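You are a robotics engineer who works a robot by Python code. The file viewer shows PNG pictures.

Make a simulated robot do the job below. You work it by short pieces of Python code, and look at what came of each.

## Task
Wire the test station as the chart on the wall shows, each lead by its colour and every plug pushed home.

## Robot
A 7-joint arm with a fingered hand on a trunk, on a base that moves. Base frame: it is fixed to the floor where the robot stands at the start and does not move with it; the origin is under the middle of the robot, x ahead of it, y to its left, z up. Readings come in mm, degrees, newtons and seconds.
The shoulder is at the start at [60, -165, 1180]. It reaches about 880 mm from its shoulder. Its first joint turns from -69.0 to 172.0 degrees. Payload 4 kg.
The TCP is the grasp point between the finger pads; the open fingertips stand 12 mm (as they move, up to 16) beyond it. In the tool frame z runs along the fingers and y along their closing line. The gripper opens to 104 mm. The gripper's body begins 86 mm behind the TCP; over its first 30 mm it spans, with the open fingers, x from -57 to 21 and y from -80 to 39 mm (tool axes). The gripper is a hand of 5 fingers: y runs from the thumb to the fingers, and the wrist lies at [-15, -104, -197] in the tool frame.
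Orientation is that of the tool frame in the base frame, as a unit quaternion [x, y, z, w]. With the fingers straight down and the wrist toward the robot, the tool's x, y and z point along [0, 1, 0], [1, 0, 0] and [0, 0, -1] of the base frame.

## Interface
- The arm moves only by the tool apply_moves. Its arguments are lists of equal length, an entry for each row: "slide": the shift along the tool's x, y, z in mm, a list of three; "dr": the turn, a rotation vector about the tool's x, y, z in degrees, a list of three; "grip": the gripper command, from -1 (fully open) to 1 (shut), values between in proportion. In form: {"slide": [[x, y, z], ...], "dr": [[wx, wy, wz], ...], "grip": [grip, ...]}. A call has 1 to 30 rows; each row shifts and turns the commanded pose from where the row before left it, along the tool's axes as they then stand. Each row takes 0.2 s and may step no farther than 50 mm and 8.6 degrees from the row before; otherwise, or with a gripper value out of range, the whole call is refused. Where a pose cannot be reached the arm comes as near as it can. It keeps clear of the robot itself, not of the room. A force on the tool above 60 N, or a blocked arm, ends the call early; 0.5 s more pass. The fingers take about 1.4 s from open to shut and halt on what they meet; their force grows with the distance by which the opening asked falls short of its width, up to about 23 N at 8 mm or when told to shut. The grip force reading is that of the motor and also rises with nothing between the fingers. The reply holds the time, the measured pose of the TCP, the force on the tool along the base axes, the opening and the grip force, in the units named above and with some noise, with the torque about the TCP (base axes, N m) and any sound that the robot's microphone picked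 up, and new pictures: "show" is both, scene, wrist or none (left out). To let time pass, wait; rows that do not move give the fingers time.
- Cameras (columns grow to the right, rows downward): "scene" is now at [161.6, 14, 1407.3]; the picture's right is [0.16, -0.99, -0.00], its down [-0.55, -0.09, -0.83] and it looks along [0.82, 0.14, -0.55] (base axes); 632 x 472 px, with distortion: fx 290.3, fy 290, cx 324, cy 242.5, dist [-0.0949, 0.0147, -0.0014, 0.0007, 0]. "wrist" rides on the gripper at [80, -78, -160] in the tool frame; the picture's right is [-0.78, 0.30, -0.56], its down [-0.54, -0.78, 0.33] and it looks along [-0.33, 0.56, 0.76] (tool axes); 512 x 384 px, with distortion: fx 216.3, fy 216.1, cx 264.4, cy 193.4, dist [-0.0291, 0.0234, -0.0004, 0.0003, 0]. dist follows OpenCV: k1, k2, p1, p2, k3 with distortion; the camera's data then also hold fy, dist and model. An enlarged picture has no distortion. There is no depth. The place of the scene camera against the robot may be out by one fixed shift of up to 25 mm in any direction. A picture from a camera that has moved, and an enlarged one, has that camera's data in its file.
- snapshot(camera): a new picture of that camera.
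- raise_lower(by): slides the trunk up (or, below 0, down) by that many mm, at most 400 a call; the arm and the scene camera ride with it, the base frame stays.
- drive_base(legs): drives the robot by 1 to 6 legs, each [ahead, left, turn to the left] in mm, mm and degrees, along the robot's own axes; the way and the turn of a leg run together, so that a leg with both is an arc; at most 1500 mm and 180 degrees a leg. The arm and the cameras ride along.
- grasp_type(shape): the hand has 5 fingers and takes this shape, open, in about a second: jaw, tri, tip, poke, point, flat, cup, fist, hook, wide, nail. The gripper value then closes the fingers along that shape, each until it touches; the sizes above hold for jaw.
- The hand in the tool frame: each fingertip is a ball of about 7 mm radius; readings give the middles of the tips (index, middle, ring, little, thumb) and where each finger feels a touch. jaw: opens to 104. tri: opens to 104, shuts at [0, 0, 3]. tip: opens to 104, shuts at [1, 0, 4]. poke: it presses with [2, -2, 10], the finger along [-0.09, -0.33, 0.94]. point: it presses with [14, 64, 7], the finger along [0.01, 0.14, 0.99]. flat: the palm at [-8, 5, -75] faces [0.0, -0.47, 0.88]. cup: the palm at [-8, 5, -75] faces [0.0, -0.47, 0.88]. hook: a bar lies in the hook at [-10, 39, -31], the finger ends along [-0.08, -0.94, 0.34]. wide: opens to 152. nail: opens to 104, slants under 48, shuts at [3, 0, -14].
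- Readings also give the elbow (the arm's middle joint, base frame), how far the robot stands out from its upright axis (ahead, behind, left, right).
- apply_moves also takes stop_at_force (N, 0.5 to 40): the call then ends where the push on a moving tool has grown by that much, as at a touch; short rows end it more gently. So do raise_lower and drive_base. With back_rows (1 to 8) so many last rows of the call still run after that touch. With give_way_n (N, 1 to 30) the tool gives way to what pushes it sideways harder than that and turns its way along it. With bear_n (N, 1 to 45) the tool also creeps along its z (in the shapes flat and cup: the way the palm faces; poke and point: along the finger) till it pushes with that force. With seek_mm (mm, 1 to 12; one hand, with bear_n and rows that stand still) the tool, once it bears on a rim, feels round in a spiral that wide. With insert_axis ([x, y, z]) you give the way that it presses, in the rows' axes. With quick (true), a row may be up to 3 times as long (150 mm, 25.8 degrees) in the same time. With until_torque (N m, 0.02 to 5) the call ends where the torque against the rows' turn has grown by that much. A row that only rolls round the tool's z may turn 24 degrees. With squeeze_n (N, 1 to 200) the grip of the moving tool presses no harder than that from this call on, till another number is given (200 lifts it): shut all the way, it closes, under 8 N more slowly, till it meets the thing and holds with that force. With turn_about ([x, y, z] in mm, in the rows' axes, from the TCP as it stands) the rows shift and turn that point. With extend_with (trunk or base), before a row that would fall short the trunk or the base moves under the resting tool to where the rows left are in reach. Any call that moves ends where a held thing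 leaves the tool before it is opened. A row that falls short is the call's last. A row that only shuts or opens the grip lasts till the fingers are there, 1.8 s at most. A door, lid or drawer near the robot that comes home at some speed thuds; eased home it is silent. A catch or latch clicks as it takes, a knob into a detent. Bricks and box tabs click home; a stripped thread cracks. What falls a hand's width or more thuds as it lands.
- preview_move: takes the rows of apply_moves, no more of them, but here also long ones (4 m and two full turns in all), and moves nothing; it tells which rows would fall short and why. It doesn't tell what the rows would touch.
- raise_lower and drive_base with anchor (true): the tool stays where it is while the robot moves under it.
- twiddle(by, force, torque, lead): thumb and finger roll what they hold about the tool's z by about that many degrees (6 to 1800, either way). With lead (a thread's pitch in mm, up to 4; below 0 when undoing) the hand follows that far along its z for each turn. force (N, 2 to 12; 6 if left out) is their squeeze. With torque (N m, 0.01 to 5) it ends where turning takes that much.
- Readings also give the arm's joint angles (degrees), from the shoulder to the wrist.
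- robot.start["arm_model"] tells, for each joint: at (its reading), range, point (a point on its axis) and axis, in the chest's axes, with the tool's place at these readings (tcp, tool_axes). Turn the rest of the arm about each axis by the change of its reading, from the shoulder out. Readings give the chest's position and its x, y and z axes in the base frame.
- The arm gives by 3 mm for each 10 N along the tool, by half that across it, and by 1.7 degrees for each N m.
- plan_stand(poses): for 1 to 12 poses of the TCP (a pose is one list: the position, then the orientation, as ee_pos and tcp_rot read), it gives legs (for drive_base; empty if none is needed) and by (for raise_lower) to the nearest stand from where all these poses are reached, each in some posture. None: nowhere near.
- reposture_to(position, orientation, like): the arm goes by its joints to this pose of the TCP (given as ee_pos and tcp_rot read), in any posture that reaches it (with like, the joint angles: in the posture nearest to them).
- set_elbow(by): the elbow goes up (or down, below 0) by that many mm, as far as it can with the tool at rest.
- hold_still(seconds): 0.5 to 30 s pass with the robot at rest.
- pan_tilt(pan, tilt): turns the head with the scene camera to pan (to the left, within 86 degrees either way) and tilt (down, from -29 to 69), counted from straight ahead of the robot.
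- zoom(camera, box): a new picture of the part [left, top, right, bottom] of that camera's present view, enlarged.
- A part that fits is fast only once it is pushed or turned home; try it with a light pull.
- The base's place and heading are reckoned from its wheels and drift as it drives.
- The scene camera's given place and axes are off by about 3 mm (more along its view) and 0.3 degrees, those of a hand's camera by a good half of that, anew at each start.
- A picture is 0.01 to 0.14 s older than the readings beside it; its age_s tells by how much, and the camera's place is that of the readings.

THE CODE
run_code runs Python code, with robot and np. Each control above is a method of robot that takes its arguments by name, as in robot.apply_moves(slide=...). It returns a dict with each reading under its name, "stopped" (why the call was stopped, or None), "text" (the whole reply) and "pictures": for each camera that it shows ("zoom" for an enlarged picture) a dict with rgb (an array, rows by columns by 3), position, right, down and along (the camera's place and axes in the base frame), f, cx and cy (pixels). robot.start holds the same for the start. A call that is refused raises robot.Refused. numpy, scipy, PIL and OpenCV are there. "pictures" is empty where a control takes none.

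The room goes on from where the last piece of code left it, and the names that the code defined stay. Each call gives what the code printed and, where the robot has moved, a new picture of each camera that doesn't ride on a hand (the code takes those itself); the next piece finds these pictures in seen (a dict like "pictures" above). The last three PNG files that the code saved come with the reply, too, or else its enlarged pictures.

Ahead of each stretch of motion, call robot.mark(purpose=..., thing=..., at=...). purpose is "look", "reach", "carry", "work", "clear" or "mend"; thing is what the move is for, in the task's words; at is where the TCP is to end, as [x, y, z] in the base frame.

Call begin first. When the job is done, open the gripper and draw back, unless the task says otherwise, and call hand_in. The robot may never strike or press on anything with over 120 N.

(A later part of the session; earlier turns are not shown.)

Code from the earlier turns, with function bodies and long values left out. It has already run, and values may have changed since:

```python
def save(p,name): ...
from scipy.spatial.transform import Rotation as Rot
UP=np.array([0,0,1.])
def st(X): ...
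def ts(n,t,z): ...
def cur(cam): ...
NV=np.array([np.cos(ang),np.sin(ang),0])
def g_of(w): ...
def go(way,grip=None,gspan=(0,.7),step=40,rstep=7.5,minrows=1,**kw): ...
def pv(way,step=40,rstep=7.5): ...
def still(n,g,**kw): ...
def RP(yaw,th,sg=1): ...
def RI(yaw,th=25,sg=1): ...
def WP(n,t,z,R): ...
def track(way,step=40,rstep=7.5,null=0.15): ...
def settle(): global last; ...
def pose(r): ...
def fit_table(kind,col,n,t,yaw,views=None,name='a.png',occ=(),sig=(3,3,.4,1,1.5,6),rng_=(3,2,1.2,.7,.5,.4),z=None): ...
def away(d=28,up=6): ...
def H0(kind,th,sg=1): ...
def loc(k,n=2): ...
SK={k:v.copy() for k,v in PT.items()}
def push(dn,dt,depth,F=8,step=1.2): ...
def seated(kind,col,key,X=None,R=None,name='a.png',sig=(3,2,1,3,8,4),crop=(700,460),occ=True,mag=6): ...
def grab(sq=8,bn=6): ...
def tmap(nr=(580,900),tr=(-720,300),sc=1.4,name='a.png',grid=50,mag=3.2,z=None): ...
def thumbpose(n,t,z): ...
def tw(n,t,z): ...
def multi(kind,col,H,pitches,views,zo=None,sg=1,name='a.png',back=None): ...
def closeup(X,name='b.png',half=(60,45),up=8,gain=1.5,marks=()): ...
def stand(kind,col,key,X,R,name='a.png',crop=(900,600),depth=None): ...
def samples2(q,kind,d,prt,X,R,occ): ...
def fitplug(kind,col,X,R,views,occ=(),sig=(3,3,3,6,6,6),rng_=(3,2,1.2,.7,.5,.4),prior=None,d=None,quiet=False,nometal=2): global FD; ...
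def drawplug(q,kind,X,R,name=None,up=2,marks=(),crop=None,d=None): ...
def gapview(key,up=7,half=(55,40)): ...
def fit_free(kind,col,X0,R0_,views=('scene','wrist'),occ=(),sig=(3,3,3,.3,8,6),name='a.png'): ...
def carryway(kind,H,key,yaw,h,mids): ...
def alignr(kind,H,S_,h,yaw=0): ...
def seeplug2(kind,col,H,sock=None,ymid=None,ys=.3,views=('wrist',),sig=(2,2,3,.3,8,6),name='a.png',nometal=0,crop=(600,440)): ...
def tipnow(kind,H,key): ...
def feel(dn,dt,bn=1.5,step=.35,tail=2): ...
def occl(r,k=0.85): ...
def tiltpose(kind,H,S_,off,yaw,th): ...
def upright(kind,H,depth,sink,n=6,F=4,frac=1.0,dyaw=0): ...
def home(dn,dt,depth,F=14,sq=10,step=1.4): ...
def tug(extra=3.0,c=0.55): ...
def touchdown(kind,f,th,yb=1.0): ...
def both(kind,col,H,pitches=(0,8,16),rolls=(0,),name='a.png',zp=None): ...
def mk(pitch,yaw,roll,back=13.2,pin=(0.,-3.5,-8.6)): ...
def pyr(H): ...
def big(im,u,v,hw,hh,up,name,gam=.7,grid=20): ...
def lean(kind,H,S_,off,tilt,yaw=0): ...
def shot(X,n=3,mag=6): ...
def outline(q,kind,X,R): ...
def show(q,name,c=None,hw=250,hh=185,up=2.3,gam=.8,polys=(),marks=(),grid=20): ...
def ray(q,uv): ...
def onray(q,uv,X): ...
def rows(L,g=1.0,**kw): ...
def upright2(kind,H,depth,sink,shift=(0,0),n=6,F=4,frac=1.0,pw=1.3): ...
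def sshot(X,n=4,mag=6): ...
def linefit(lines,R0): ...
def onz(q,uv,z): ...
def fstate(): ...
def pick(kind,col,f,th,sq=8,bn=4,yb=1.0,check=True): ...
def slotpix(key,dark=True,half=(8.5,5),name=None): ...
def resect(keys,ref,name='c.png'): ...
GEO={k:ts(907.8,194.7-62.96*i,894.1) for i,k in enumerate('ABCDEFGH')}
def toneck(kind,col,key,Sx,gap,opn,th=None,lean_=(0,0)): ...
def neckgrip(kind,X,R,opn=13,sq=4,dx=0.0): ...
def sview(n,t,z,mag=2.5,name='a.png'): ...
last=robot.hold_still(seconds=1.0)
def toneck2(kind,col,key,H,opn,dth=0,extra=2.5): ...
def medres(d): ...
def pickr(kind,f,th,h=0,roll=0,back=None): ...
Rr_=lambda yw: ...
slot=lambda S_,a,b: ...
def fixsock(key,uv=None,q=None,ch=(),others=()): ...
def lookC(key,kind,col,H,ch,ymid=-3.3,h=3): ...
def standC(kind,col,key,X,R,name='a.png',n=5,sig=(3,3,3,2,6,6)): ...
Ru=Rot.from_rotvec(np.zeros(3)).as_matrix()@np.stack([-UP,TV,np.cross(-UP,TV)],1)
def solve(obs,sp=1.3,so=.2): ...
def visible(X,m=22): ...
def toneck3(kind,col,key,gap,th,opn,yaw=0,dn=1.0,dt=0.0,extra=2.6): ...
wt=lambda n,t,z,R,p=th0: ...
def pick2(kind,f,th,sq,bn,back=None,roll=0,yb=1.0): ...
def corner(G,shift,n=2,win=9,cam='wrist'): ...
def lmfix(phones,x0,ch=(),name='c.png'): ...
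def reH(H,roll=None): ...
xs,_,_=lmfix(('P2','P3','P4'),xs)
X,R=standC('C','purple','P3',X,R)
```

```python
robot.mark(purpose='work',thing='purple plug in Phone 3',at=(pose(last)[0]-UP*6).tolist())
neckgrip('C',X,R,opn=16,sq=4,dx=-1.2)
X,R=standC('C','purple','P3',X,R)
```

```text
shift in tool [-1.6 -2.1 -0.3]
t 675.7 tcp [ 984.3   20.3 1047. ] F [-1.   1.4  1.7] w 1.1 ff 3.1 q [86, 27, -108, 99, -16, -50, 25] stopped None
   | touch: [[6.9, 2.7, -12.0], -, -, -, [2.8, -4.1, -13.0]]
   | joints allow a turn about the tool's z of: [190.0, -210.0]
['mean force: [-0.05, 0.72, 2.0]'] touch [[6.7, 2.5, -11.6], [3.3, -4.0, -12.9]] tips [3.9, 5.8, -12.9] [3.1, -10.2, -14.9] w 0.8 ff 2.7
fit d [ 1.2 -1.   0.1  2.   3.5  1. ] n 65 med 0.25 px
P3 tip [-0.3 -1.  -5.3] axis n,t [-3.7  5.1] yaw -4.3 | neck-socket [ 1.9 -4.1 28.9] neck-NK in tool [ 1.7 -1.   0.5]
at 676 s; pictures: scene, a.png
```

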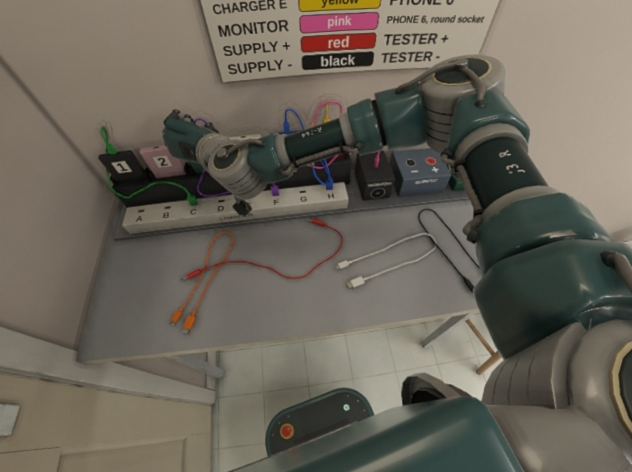

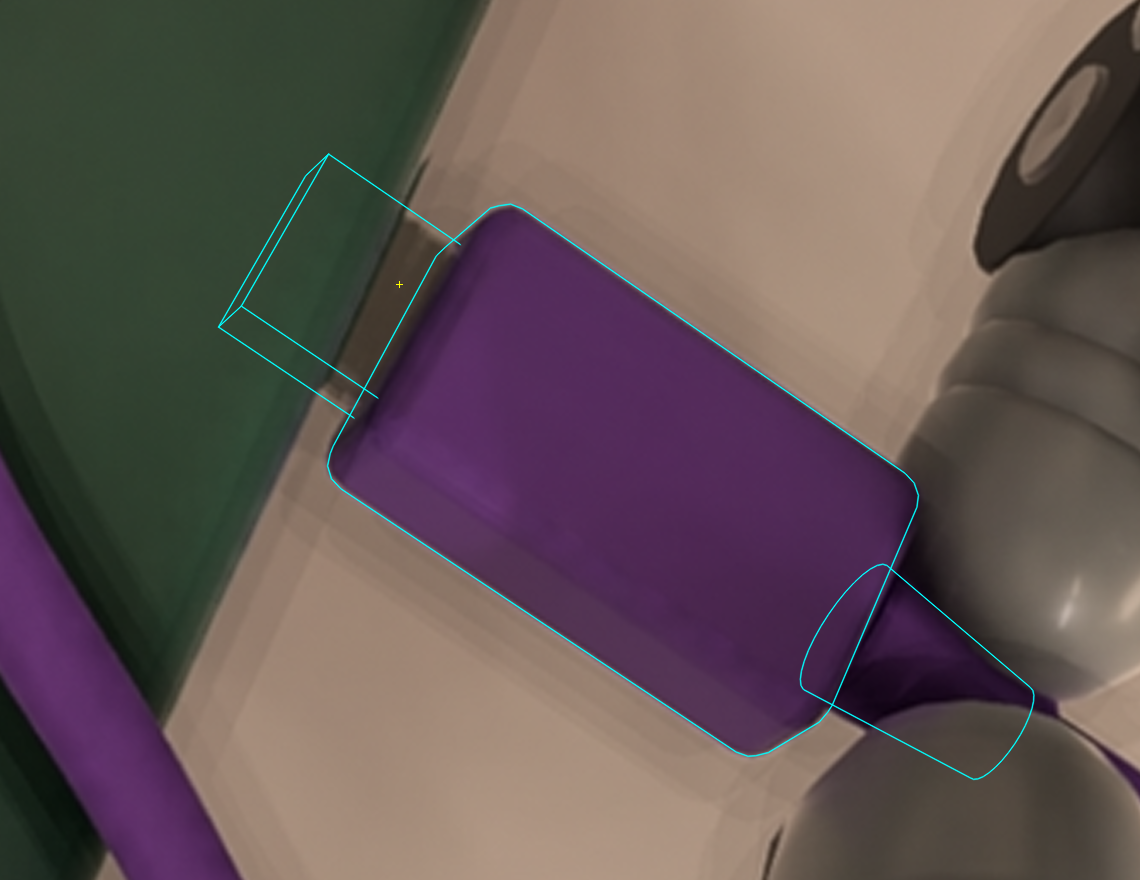

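```python
r=home(-1.2,3.3,14,F=14,sq=7); print(r['text'][:600]); settle(); fstate()
xs,_,_=lmfix(('P2','P3','P4'),xs); SK['P3']=GEO['P3']+xs
X,R=standC('C','purple','P3',SK['P3']+UP*.8,Ru)
```

```text
t 679.1 tcp [ 982.8   25.7 1043.9] F [0.1 0.9 3.9] w 0.4 ff 7.2 q [85, 26, -108, 98, -16, -50, 25] stopped stopped in row 11: the force on the tool changed by as much as was asked; the commanded pose now lies on the row's line, as far along as the tool got
   | touch: [[7.6, 3.0, -13.0], -, -, -, [1.8, -5.2, -13.8]]
   | joints allow a turn about the tool's z of: [190.0, -210.0]
   | heard: snap
   | stopped in row 11: the force on the tool changed by as much as was asked; the commanded pose now lies on the row's line, as far along as the tool got
clock: 679.1
ee_pos: [937.6, 298.3, 1044.1]
tcp_rot: [-0.105, 0.748, 0.094, 0.649]
ft_force: [-0.2, 0.9, 3.9]
ft_torque: [-0.01, 0.05, 0.0]
gripper_width: 0.4
finger_force: 7.2
shape: nail
fingertips: [[4.8, 5.2, -13.7], [-9.0, -1.7, -58.5], [-25.2, -5.0, -64.6], [-37.0, -5.8, -69.7], [1.9, -10.3, -16.0]]
touch: [[7.6, 3.0, -13.0], -, -, -, [1.8, -5.2, -13.8]]
joint angles: [84.9, 26.0, -107.6, 98.2, -16.0, -49.6, 24.6]
elbow: [823.0, -154.9, 1193.2]
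joints allow a turn about the tool's z of: [190.0, -210.0]
trunk travel left (down, up): [-723.0, 187.0]
robot x, y, heading: [354.0, -72.6, 28.4
['mean force: [0.19, 1.35, 3.98]'] touch [[6.6, 3.0, -12.8], [2.7, -3.6, -13.6]] tips [4.8, 5.2, -13.7] [1.9, -10.3, -16.0] w 0.4 ff 6.8
shift [ 0.1 -1.  -0.1] {"('P2', 0)": 0.19, "('P2', 1)": 0.19, "('P2', 2)": 0.17, "('P2', 3)": 0.22, "('P3', 0)": 0.15, "('P3', 1)": 0.16, "('P3', 2)": 0.1, "('P3', 3)": 0.17, "('P4', 0)": 0.12, "('P4', 2)": 0.13, "('P4', 3)": 0.04}
fit d [ 0.5 -0.1  0.   0.7  3.4 -2.7] n 62 med 0.28 px
P3 tip [-0.4 -0.4 -6.1] axis n,t [-3.4 -2.7] yaw -0.7 | neck-socket [ 1.7  1.2 28.2] neck-NK in tool [-0.3  0.1  2.4]
at 680 s; pictures: scene, c.png, a.png
```

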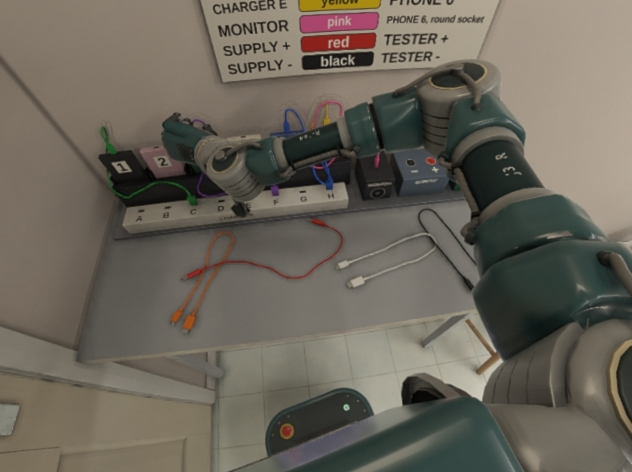

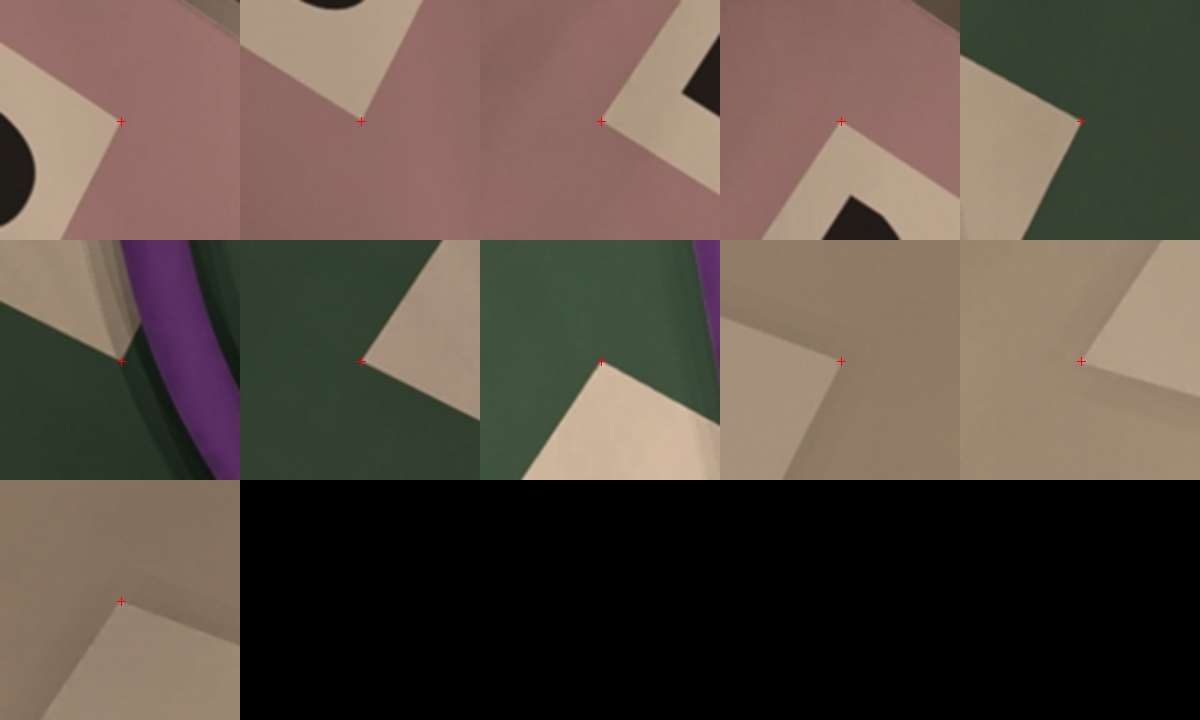

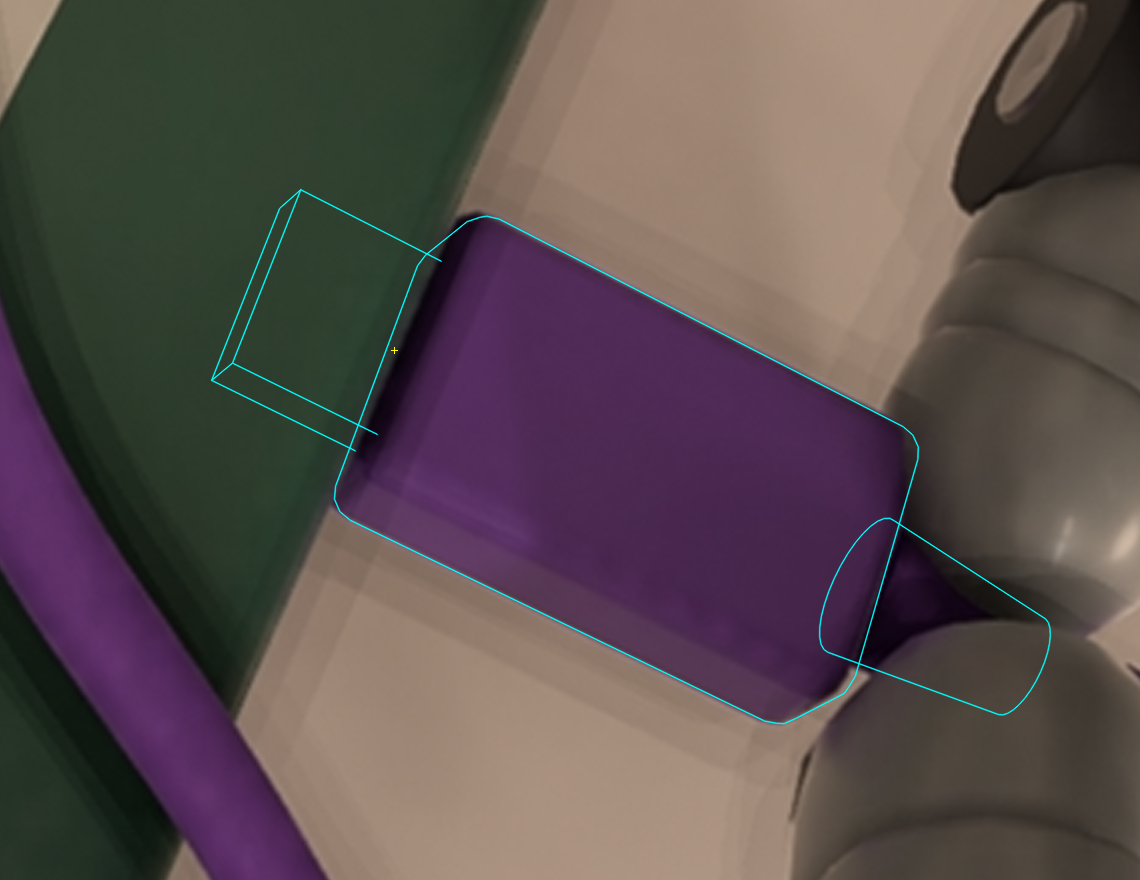

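```python
r=rows([(0,-.4,1.2)]*3,stop_at_force=6.5); settle(); fstate()
robot.mark(purpose='clear',thing='purple plug in Phone 3',at=away(40,6)[0].tolist())
still(2,g_of(20))
xs,_,_=lmfix(('P2','P3','P4'),xs,name='b.png'); SK['P3']=GEO['P3']+xs
X,R=standC('C','purple','P3',SK['P3']+UP*.3,Ru)
tmap(name='c.png')
```

```text
t 680.5 tcp [ 982.7   23.1 1044.5] F [0.1 3.5 0.2] w 0.5 ff 6.7 q [85, 26, -108, 99, -16, -50, 24] stopped None
   | touch: [[6.3, 3.1, -13.2], -, -, -, [2.5, -3.8, -12.6]]
   | joints allow a turn about the tool's z of: [190.0, -210.0]
['mean force: [-0.94, 3.13, 0.06]'] touch [[7.5, 3.5, -13.4], [1.8, -4.2, -12.5]] tips [4.8, 5.2, -13.7] [2.1, -9.6, -16.2] w 0.5 ff 7.2
t 682.1 tcp [ 981.8   20.8 1046. ] F [0.2 0.9 0.3] w 20.5 ff 0.1 q [85, 27, -108, 99, -16, -50, 24] stopped None
   | mean force: [-0.12, 0.98, -0.13]
   | joints allow a turn about the tool's z of: [190.0, -210.0]
shift [-0.7 -0.8  0.7] {"('P2', 0)": 0.15, "('P2', 1)": 0.15, "('P2', 2)": 0.02, "('P2', 3)": 0.07, "('P3', 0)": 0.11, "('P3', 1)": 1.74, "('P3', 2)": 0.09, "('P3', 3)": 0.12, "('P4', 0)": 0.1, "('P4', 2)": 0.18, "('P4', 3)": 0.1}
fit d [ 0.5 -0.4  0.   1.4  0.   0.9] n 92 med 0.26 px
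P3 tip [ 0.  -0.3 -6.6] axis n,t [0.  0.9] yaw -1.4 | neck-socket [ 0.  -0.8 27.8] neck-NK in tool [1.9 1.1 0.8]
at 682 s; pictures: scene, b.png, a.png, c.png
```

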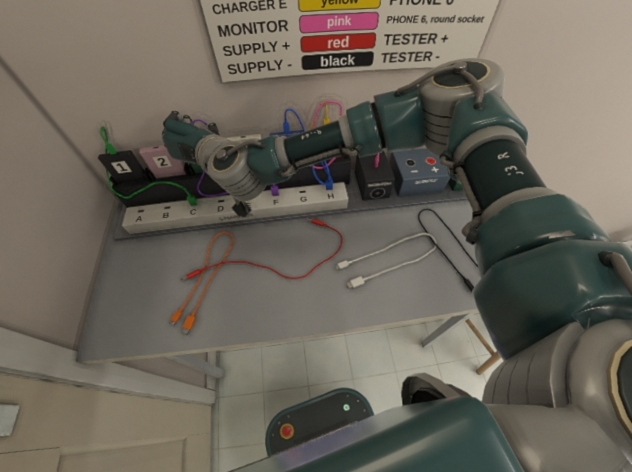

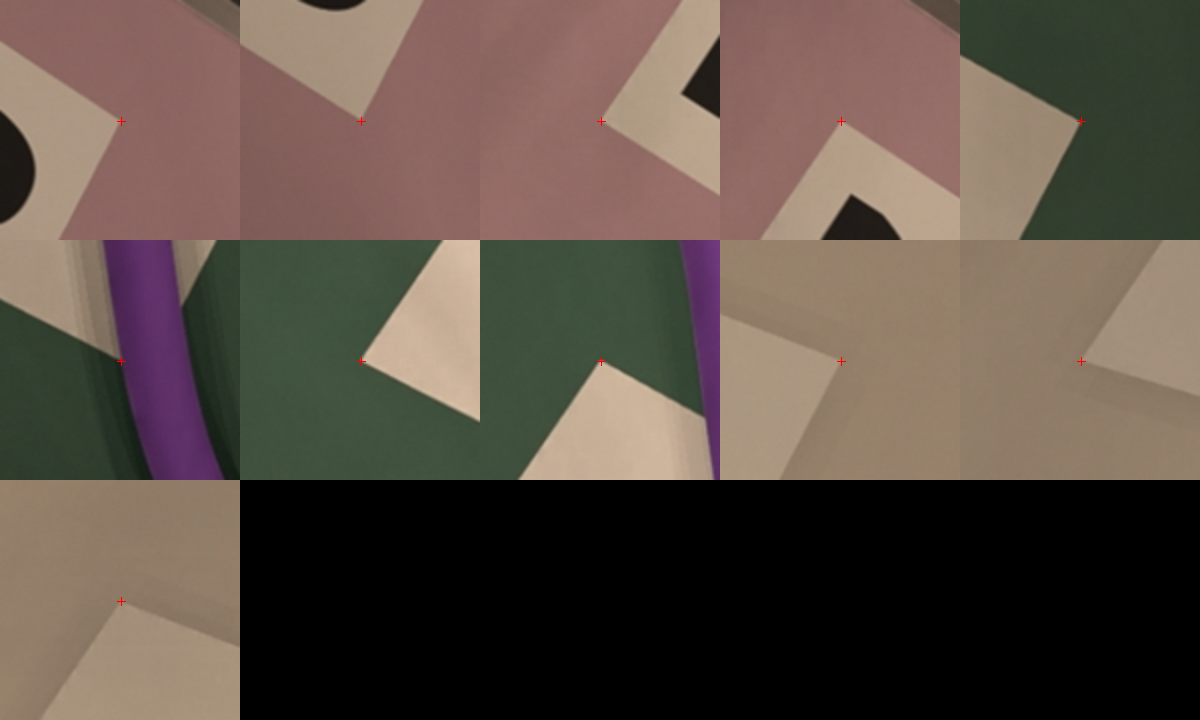

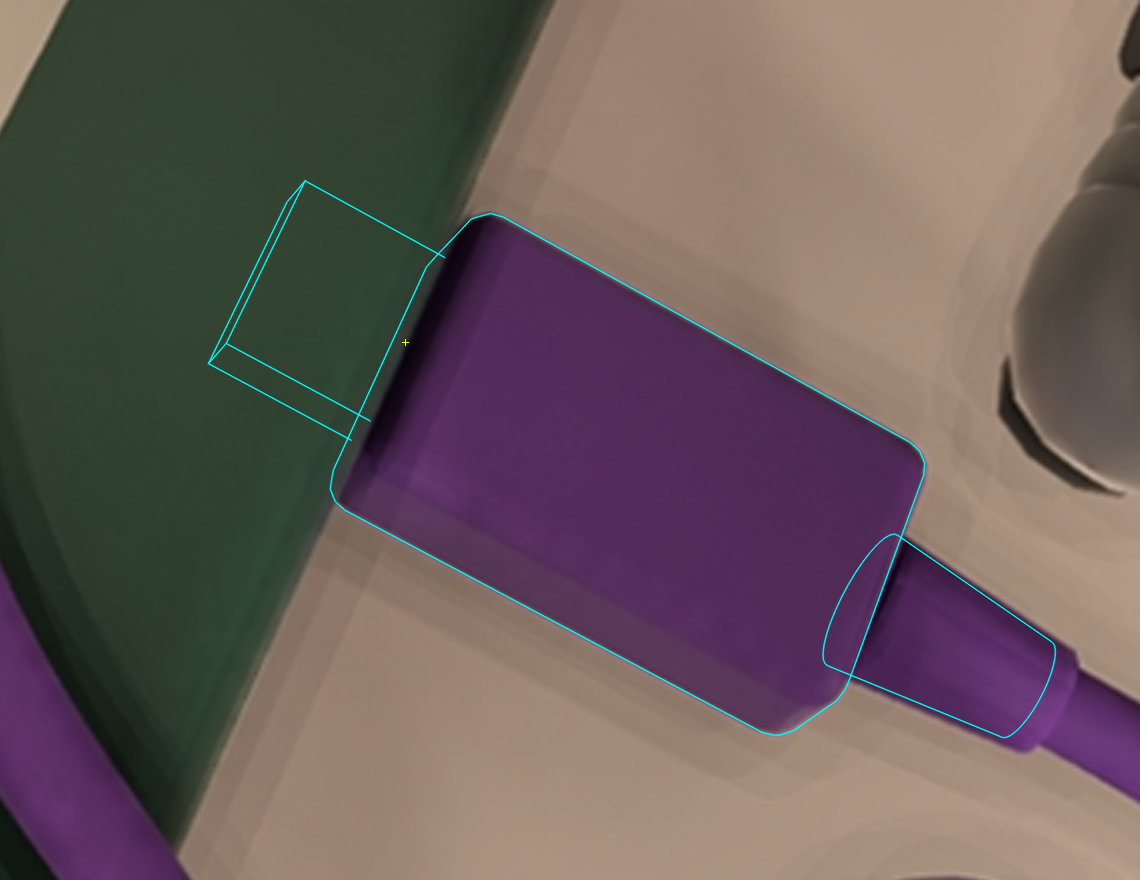

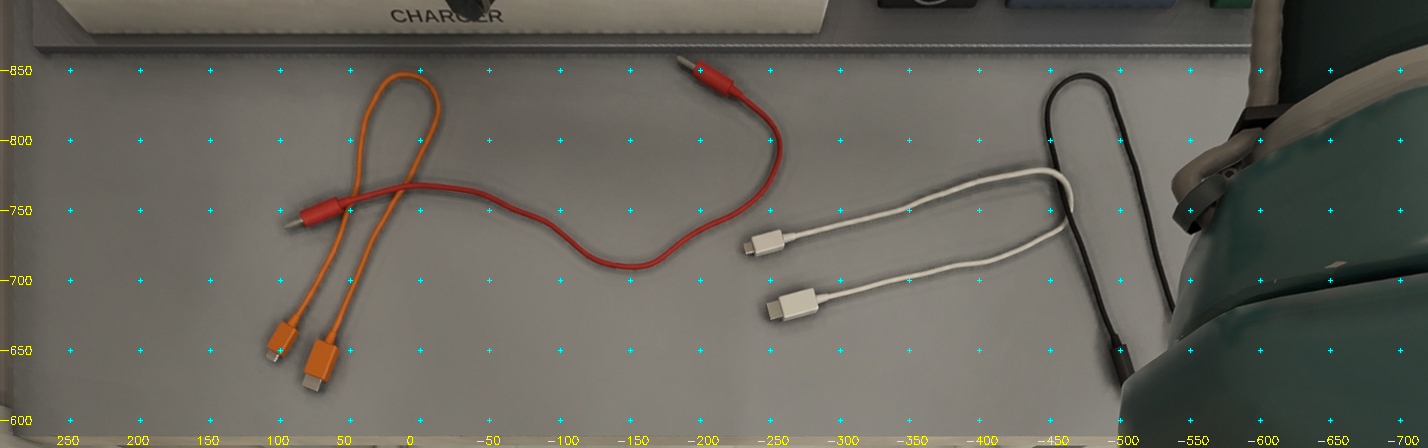

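```python
fL=fit_table('B','red',741,86,111,sig=(3,3,1.5,.3,5,6))
tmap((620,880),(-60,160),sc=4,name='b.png',grid=20,mag=6)
w=pickr('B',fL,5,45,roll=0); P,R=pose(last)
way=[away(45,8),(ts(830,40,1030),Rot.from_matrix(R).as_matrix()@Rot.from_rotvec(Rot.from_matrix(R.T@w[1]).as_rotvec()*.35).as_matrix()),w]
track(way); pv(way)
```

```text
fit d [-4.1  0.1  0.  -0.   0.6  0.9] n 182 med 0.24 px
red B [742.4  82.2 856.6] yaw 111.9 pitch -0.6 roll 0.0
0 [ 982.   21. 1046.] [  82.   27. -104.   99.  -16.  -48.   21.] e0 0 wr [ 788.  -83. 1088.] el [ 744. -387. 1180.]
3 [ 896.   27. 1051.] [ 73.  26. -92. 113.  -9. -67.  13.] e0 0 wr [ 700.  -63. 1111.] el [ 736. -380. 1135.]
6 [ 835.   39. 1033.] [ 63.  17. -81. 117.  -3. -86.  19.] e0 0 wr [ 646.  -27. 1134.] el [ 721. -334. 1080.]
9 [ 796.   50. 1003.] [ 55.  10. -73. 115.   0. -96.  30.] e0 0 wr [ 631.   -3. 1144.] el [ 696. -298. 1038.]
12 [766.  60. 956.] [ 47.   7. -68. 112.   4. -99.  44.] e0 0 wr [ 636.    6. 1130.] el [ 668. -286. 1002.]
15 [752.  66. 899.] [ 41.   8. -64. 108.  10. -93.  58.] e0 0 wr [ 660.   -0. 1092.] el [ 644. -299.  977.]
16 [751.  66. 889.] [ 40.   9. -64. 107.  12. -91.  61.] e0 0 wr [ 666.   -3. 1084.] el [ 643. -303.  975.]
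16 rows: every row is in reach
fingertips at the last pose, as now bent (base frame): [[716.0, 287.0, 904.0], [708.0, 262.0, 935.0], [716.0, 247.0, 942.0], [723.0, 236.0, 949.0], [688.0, 264.0, 905.0]]
at 682 s; pictures: scene, a.png, b.png
```

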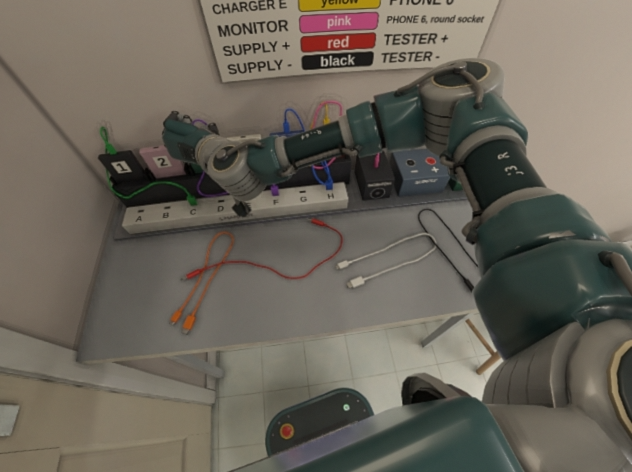

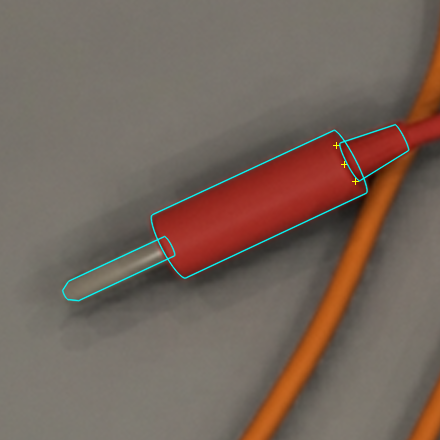

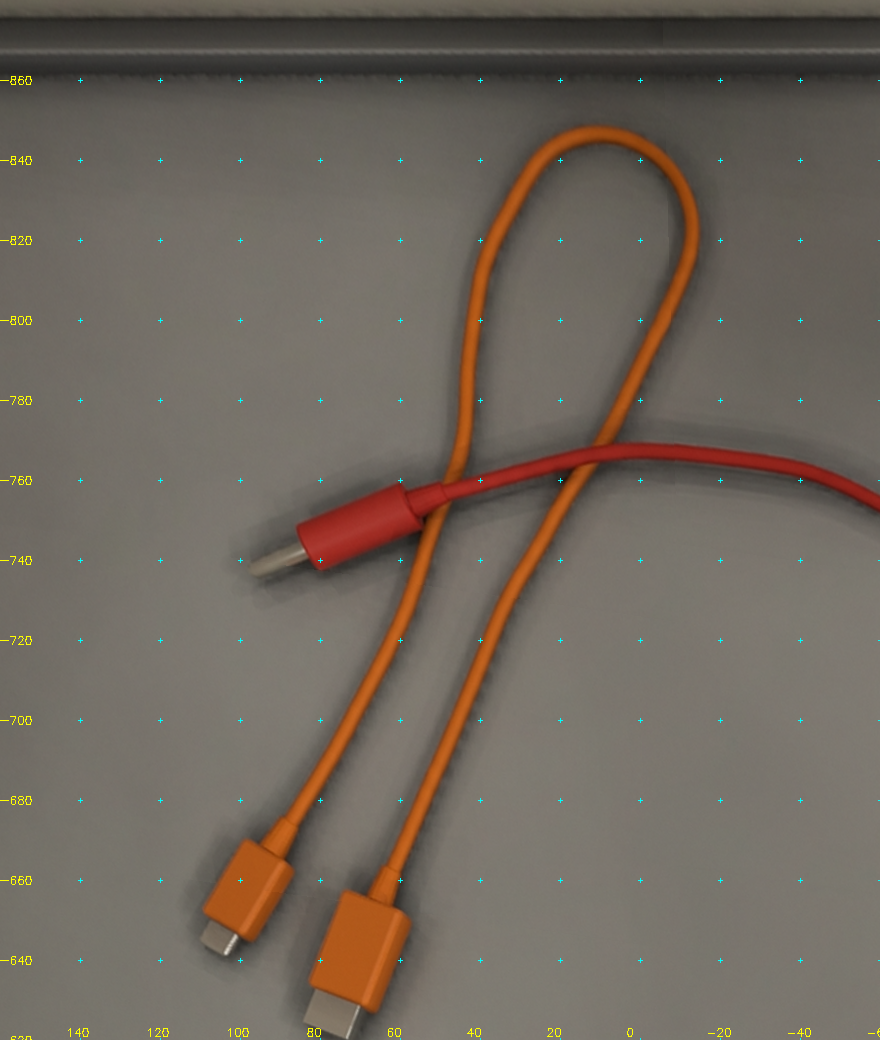

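```python
w=pickr('B',fL,4,32,roll=7,back=14.5); P,R=pose(last)
robot.mark(purpose='reach',thing='red lead, first plug',at=pickr('B',fL,4,0,roll=7,back=14.5)[0].tolist())
way=[away(45,8),(ts(830,40,1030),R@Rot.from_rotvec(Rot.from_matrix(R.T@w[1]).as_rotvec()*.35).as_matrix()),w]
pv(way)
go(way,grip=g_of(18),gspan=(.3,.8)); settle()
fL=fit_table('B','red',*fL,views=['wrist'],occ=occl(last),sig=(3,3,.5,.3,2,6)); save(cur('wrist'),'b.png')
```

```text
16 rows: every row is in reach
fingertips at the last pose, as now bent (base frame): [[714.0, 289.0, 888.0], [709.0, 266.0, 923.0], [718.0, 252.0, 930.0], [725.0, 242.0, 937.0], [687.0, 265.0, 894.0]]
t 685.8 tcp [748.1  66.8 876.1] F [-0.9 -0.1 -0.3] w 19.4 ff 0.0 q [50, 10, -72, 102, 25, -90, 68] stopped None
   | joints allow a turn about the tool's z of: [110.0, -210.0]
   rows 16 err [-0.5 -0.8  0.3] [-0.1 -0.1  0.2]
fit d [ 2.4 -0.3  0.7 -0.   2.2 -1.7] n 140 med 0.73 px
red B [741.8  84.5 857.4] yaw 110.2 pitch -2.2 roll -0.1
at 686 s; pictures: scene, a.png, b.png
```

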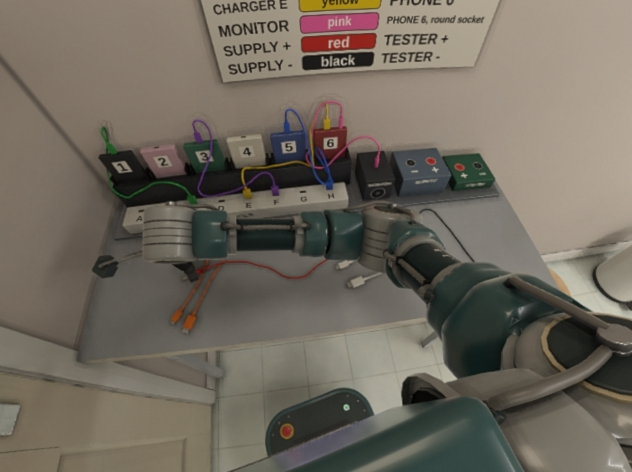

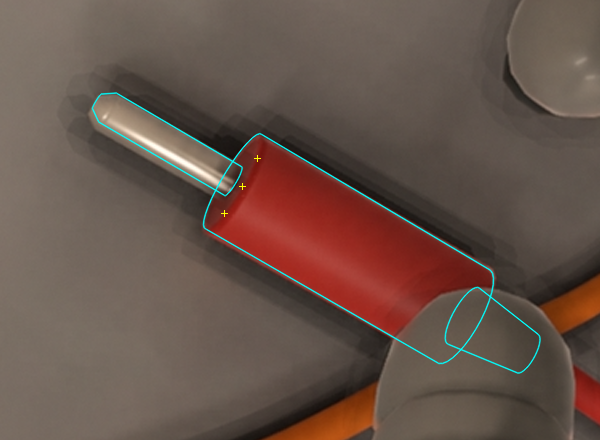

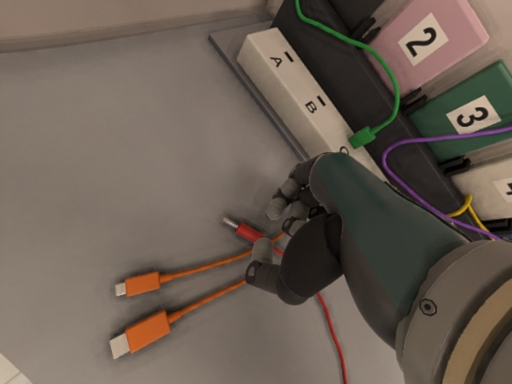

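```python
tmap((860,1010),(-700,-300),sc=3.3,name='a.png',grid=20,mag=6,z=920.5)
tmap((860,1010),(-700,-300),sc=3.3,name='b.png',grid=20,mag=6,z=890.5)
tmap((590,900),(-720,-200),sc=2.4,name='c.png',grid=20,mag=5)
```

```text
at 686 s; pictures: a.png, b.png, c.png
```

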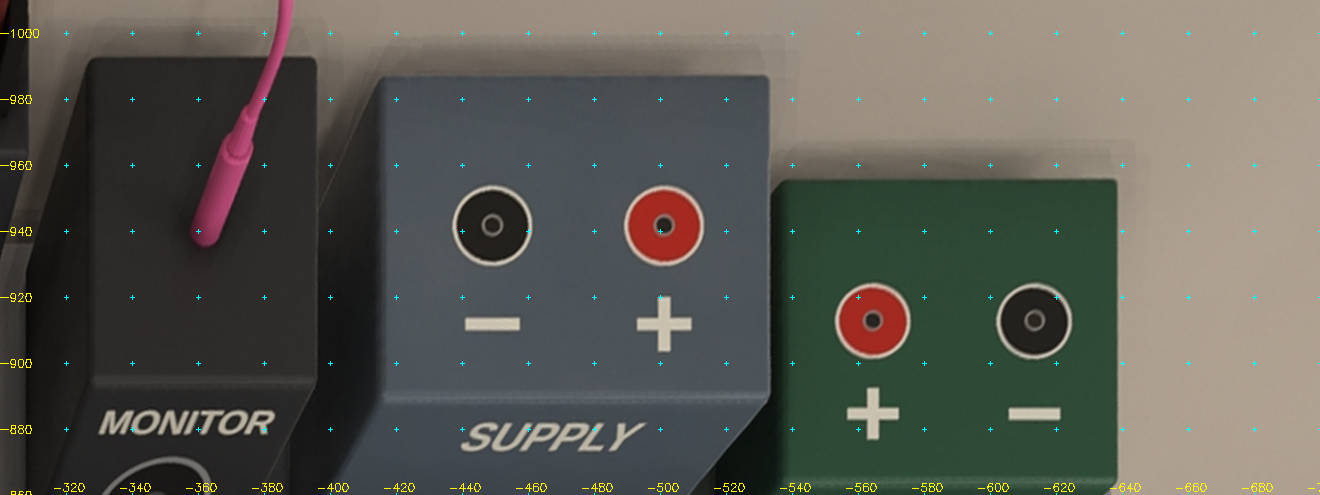

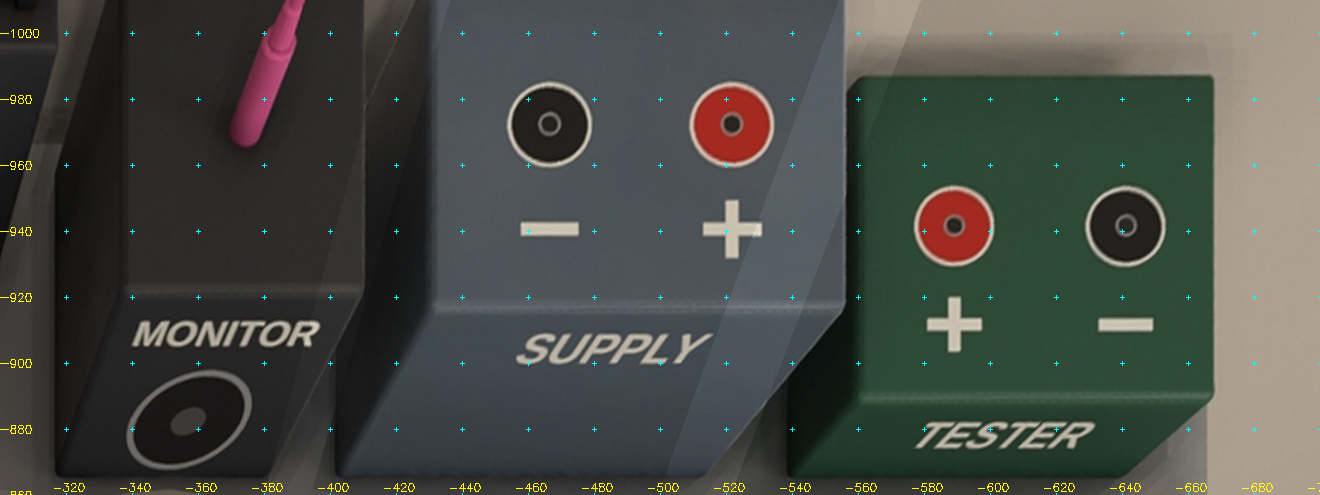

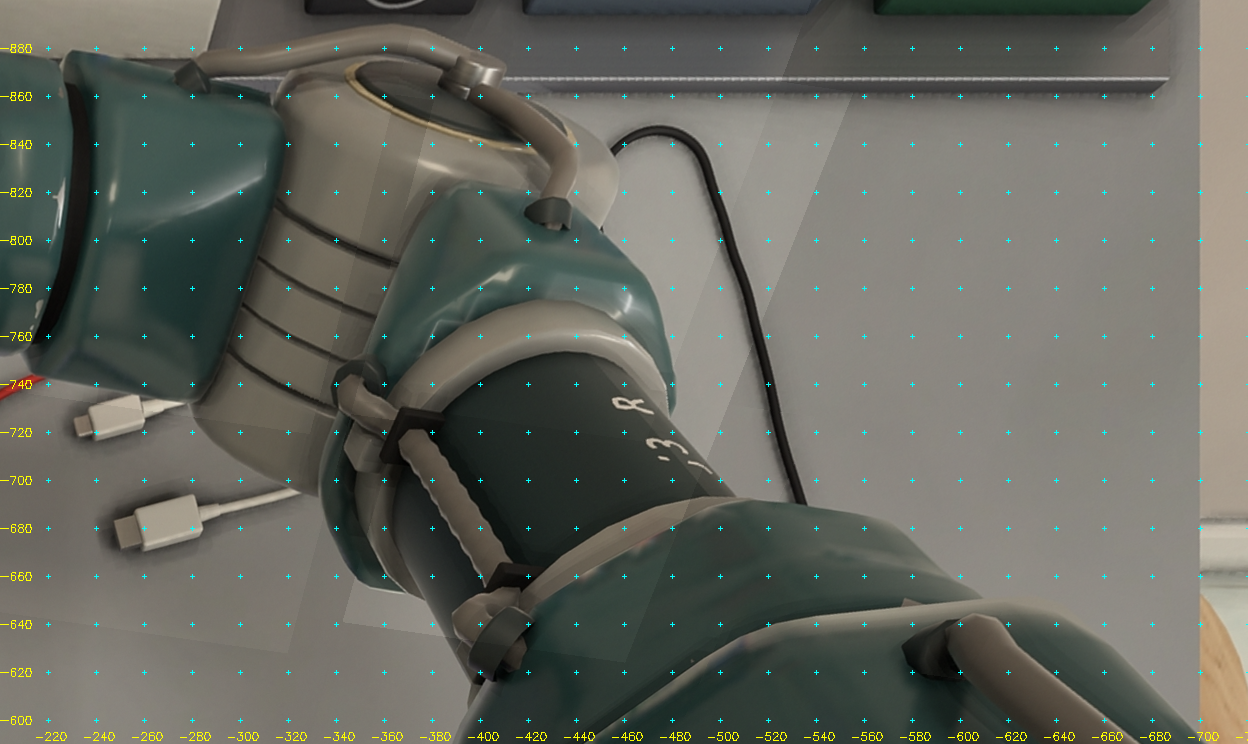

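```python
fL=(742.0,83.8,111.0)
ok=pick2('B',fL,4,6,2.5,back=14,roll=7)
q=shot(ts(747,70,858),n=2,mag=4); show(q,'a.png',grid=0)
```

```text
t 687.1 tcp [748.5  69.3 847.8] F [-0.2 -0.4 -0.1] w 19.4 ff 0.1 q [48, 10, -74, 100, 22, -87, 69] stopped None
   | joints allow a turn about the tool's z of: [120.0, -210.0]
   rows 2 err [-0.3 -0.6 -0.9] [-0.1 -0.2  0.2]
t 688.6 tcp [748.   69.6 845.1] F [-0.3 -0.7  1.5] w 18.8 ff 0.0 q [48, 10, -74, 99, 22, -87, 69] stopped stopped in row 5: the force on the tool changed by as much as was asked; the commanded pose now lies on the row's line, as far along as the tool got
   | touch: [[6.2, 20.8, -7.3], -, -, -, -]
   | joints allow a turn about the tool's z of: [120.0, -200.0]
   | stopped in row 5: the force on the tool changed by as much as was asked; the commanded pose now lies on the row's line, as far along as the tool got
touch after descent [[6.2, 20.8, -7.3], None, None, None, None] pin [747.1  70.8 859.9]
t 690.6 tcp [748.6  70.1 843.4] F [-0.3  0.9  3.5] w 5.5 ff 6.3 q [47, 10, -74, 99, 22, -86, 69] stopped None
   | mean force: [0.07, 0.57, 2.56]
   | touch: [[3.5, 5.5, -10.0], -, -, -, [1.6, -7.3, -12.4]]
   | joints allow a turn about the tool's z of: [120.0, -190.0]
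['mean force: [0.07, 0.57, 2.56]'] touch [[3.5, 5.5, -10.0], [1.6, -7.3, -12.4]] tips [3.6, 7.3, -13.9] [3.9, -12.6, -16.1] w 5.5 ff 6.3
at 691 s; pictures: scene, a.png
```

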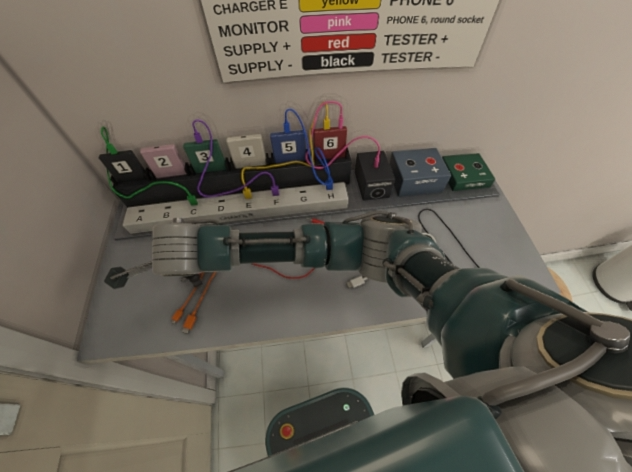

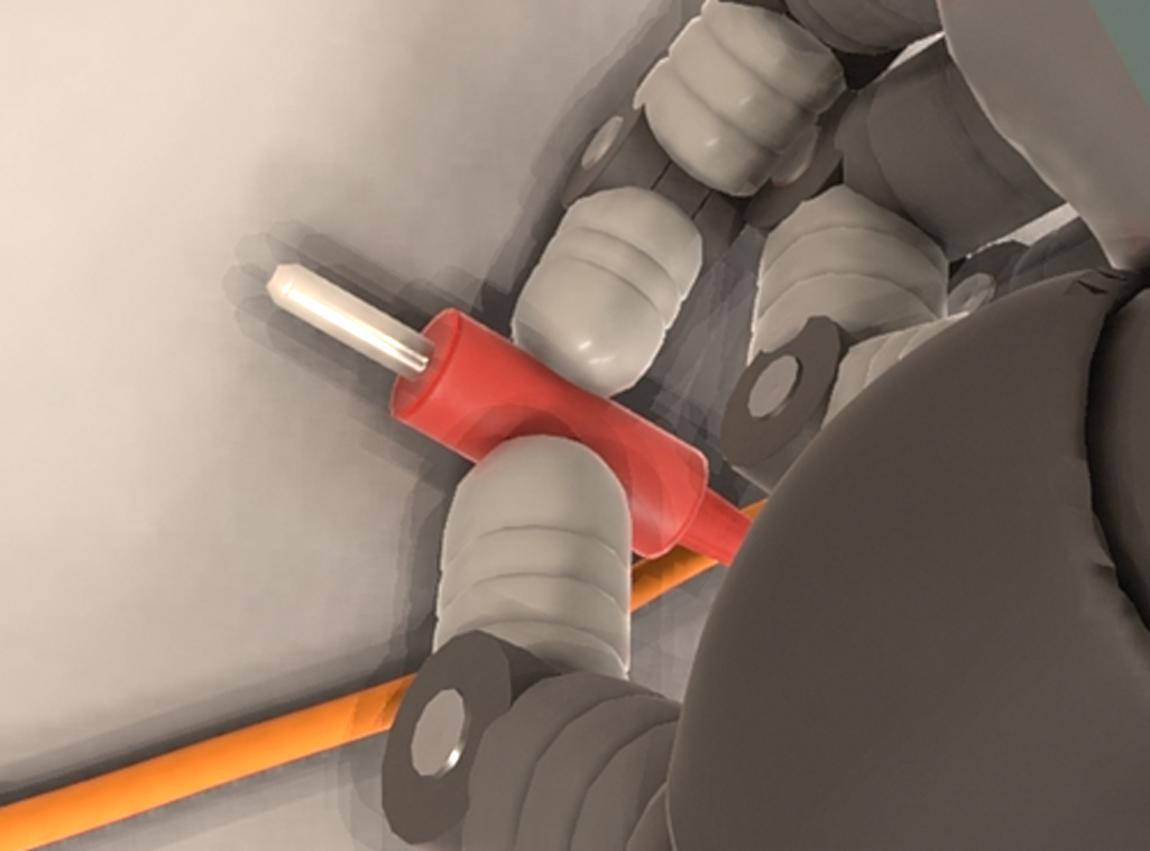

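```python
robot.mark(purpose='carry',thing='red plug to SUPPLY +',at=(SK['S+']+UP*35+NV*12).tolist())
rows([(0,0,5),(0,0,8),(0,0,8),(0,0,10),(0,0,12),(0,0,8)]); fstate()
P,R=pose(last); H=mk(3,0,0,back=14,pin=(2.8,-2.3,-12.3))
H=seeplug2('B','red',H,ymid=-2.4,ys=.4,sig=(3,2,3,.3,8,6)); print(pyr(H))
```

```text
t 692.3 tcp [748.9  69.1 892.5] F [-0.8  0.1 -0.4] w 5.5 ff 6.3 q [50, 9, -71, 103, 25, -93, 68] stopped None
   | touch: [[1.7, 3.2, -11.1], -, -, -, [2.1, -6.9, -13.2]]
   | joints allow a turn about the tool's z of: [110.0, -220.0]
[] touch [[1.7, 3.2, -11.1], [2.1, -6.9, -13.2]] tips [3.6, 7.3, -13.9] [3.9, -12.6, -16.1] w 5.5 ff 6.3
fit d [-1.8  0.4  3.9 -0.  -2.8  2.3] n 105 med 0.84 px
in tool [14.8 -1.9 -7.8] at pinch [ 1.9 -2.4 -9.1] axis [57.   2.3  5.8] tip in tool [30.3 -1.3 -6.2] | tip [737.6  96.6 900.8] axis n,t deg [-19.3  53.9] 
[5.8 2.3 0. ]
at 692 s; pictures: scene, a.png
```

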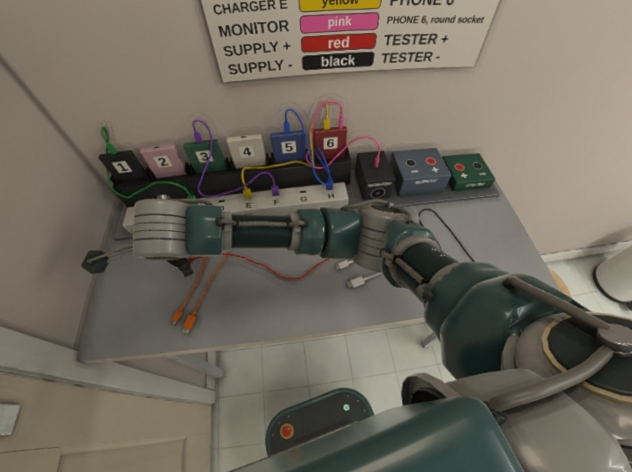

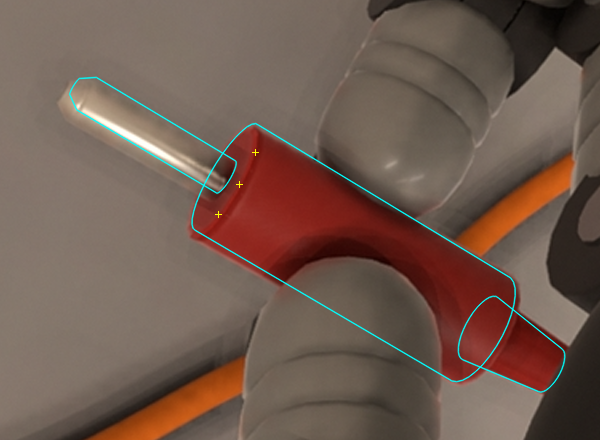

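```python
wayA=[WP(742,40,1000,RP(125,2)),WP(715,-180,1130,RP(160,-8)),WP(690,-410,1165,RP(185,-18))]
wayB=[WP(840,-495,1085,RI(0,48)),tiltpose('B',H,SK['S+'],(-10,0,22),0,26)]
track(wayA+wayB); pv(wayA+wayB)
fU=fit_table('B','red',851,-197,60,sig=(4,4,1,.3,3,8))
```

```text
0 [749.  69. 892.] [ 52.  10. -72. 103.  27. -92.  69.] e0 0 wr [ 684.   13. 1099.] el [ 688. -299. 1026.]
3 [745.  37. 990.] [ 67.  20. -74. 117.  40. -89.  64.] e0 0 wr [ 672.  -41. 1186.] el [ 730. -346. 1104.]
6 [ 734.  -54. 1065.] [ 80.  39. -72. 131.  61. -81.  49.] e0 0 wr [ 672. -141. 1262.] el [ 724. -449. 1186.]
9 [ 721. -173. 1114.] [ 85.  65. -65. 138.  87. -71.  15.] e0 0 wr [ 672. -267. 1312.] el [ 635. -573. 1224.]
12 [ 700. -308. 1141.] [ 83.  96. -58. 137. 116. -67. -32.] e0 0 wr [ 656. -409. 1335.] el [ 466. -650. 1241.]
15 [ 698. -409. 1152.] [ 88. 110. -65. 125. 131. -77. -70.] e0 0 wr [ 658. -518. 1344.] el [ 386. -653. 1240.]
18 [ 792. -470. 1111.] [ 92. 109. -81. 115. 125. -62. -91.] e0 0 wr [ 698. -576. 1284.] el [ 392. -653. 1228.]
21 [ 891. -501. 1041.] [  97.  102. -104.  102.  135.  -38. -122.] e0 0 wr [ 749. -606. 1178.] el [ 434. -653. 1217.]
24 [ 951. -500.  967.] [ 123.   96. -143.   95.  161.  -24. -158.] e18 4 wr [ 773. -597. 1093.] el [ 476. -648. 1203.]
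24 rows: every row is in reach
fingertips at the last pose, as now bent (base frame): [[1035.0, -212.0, 969.0], [1005.0, -232.0, 1000.0], [1007.0, -234.0, 1018.0], [1008.0, -234.0, 1031.0], [1039.0, -231.0, 971.0]]
fit d [-1.   0.7 -0.   0.  -0.3  1.6] n 22 med 0.16 px
red B [ 849.9 -197.5  856.6] yaw 61.6 pitch 0.3 roll -0.0
at 692 s; pictures: scene, a.png
```

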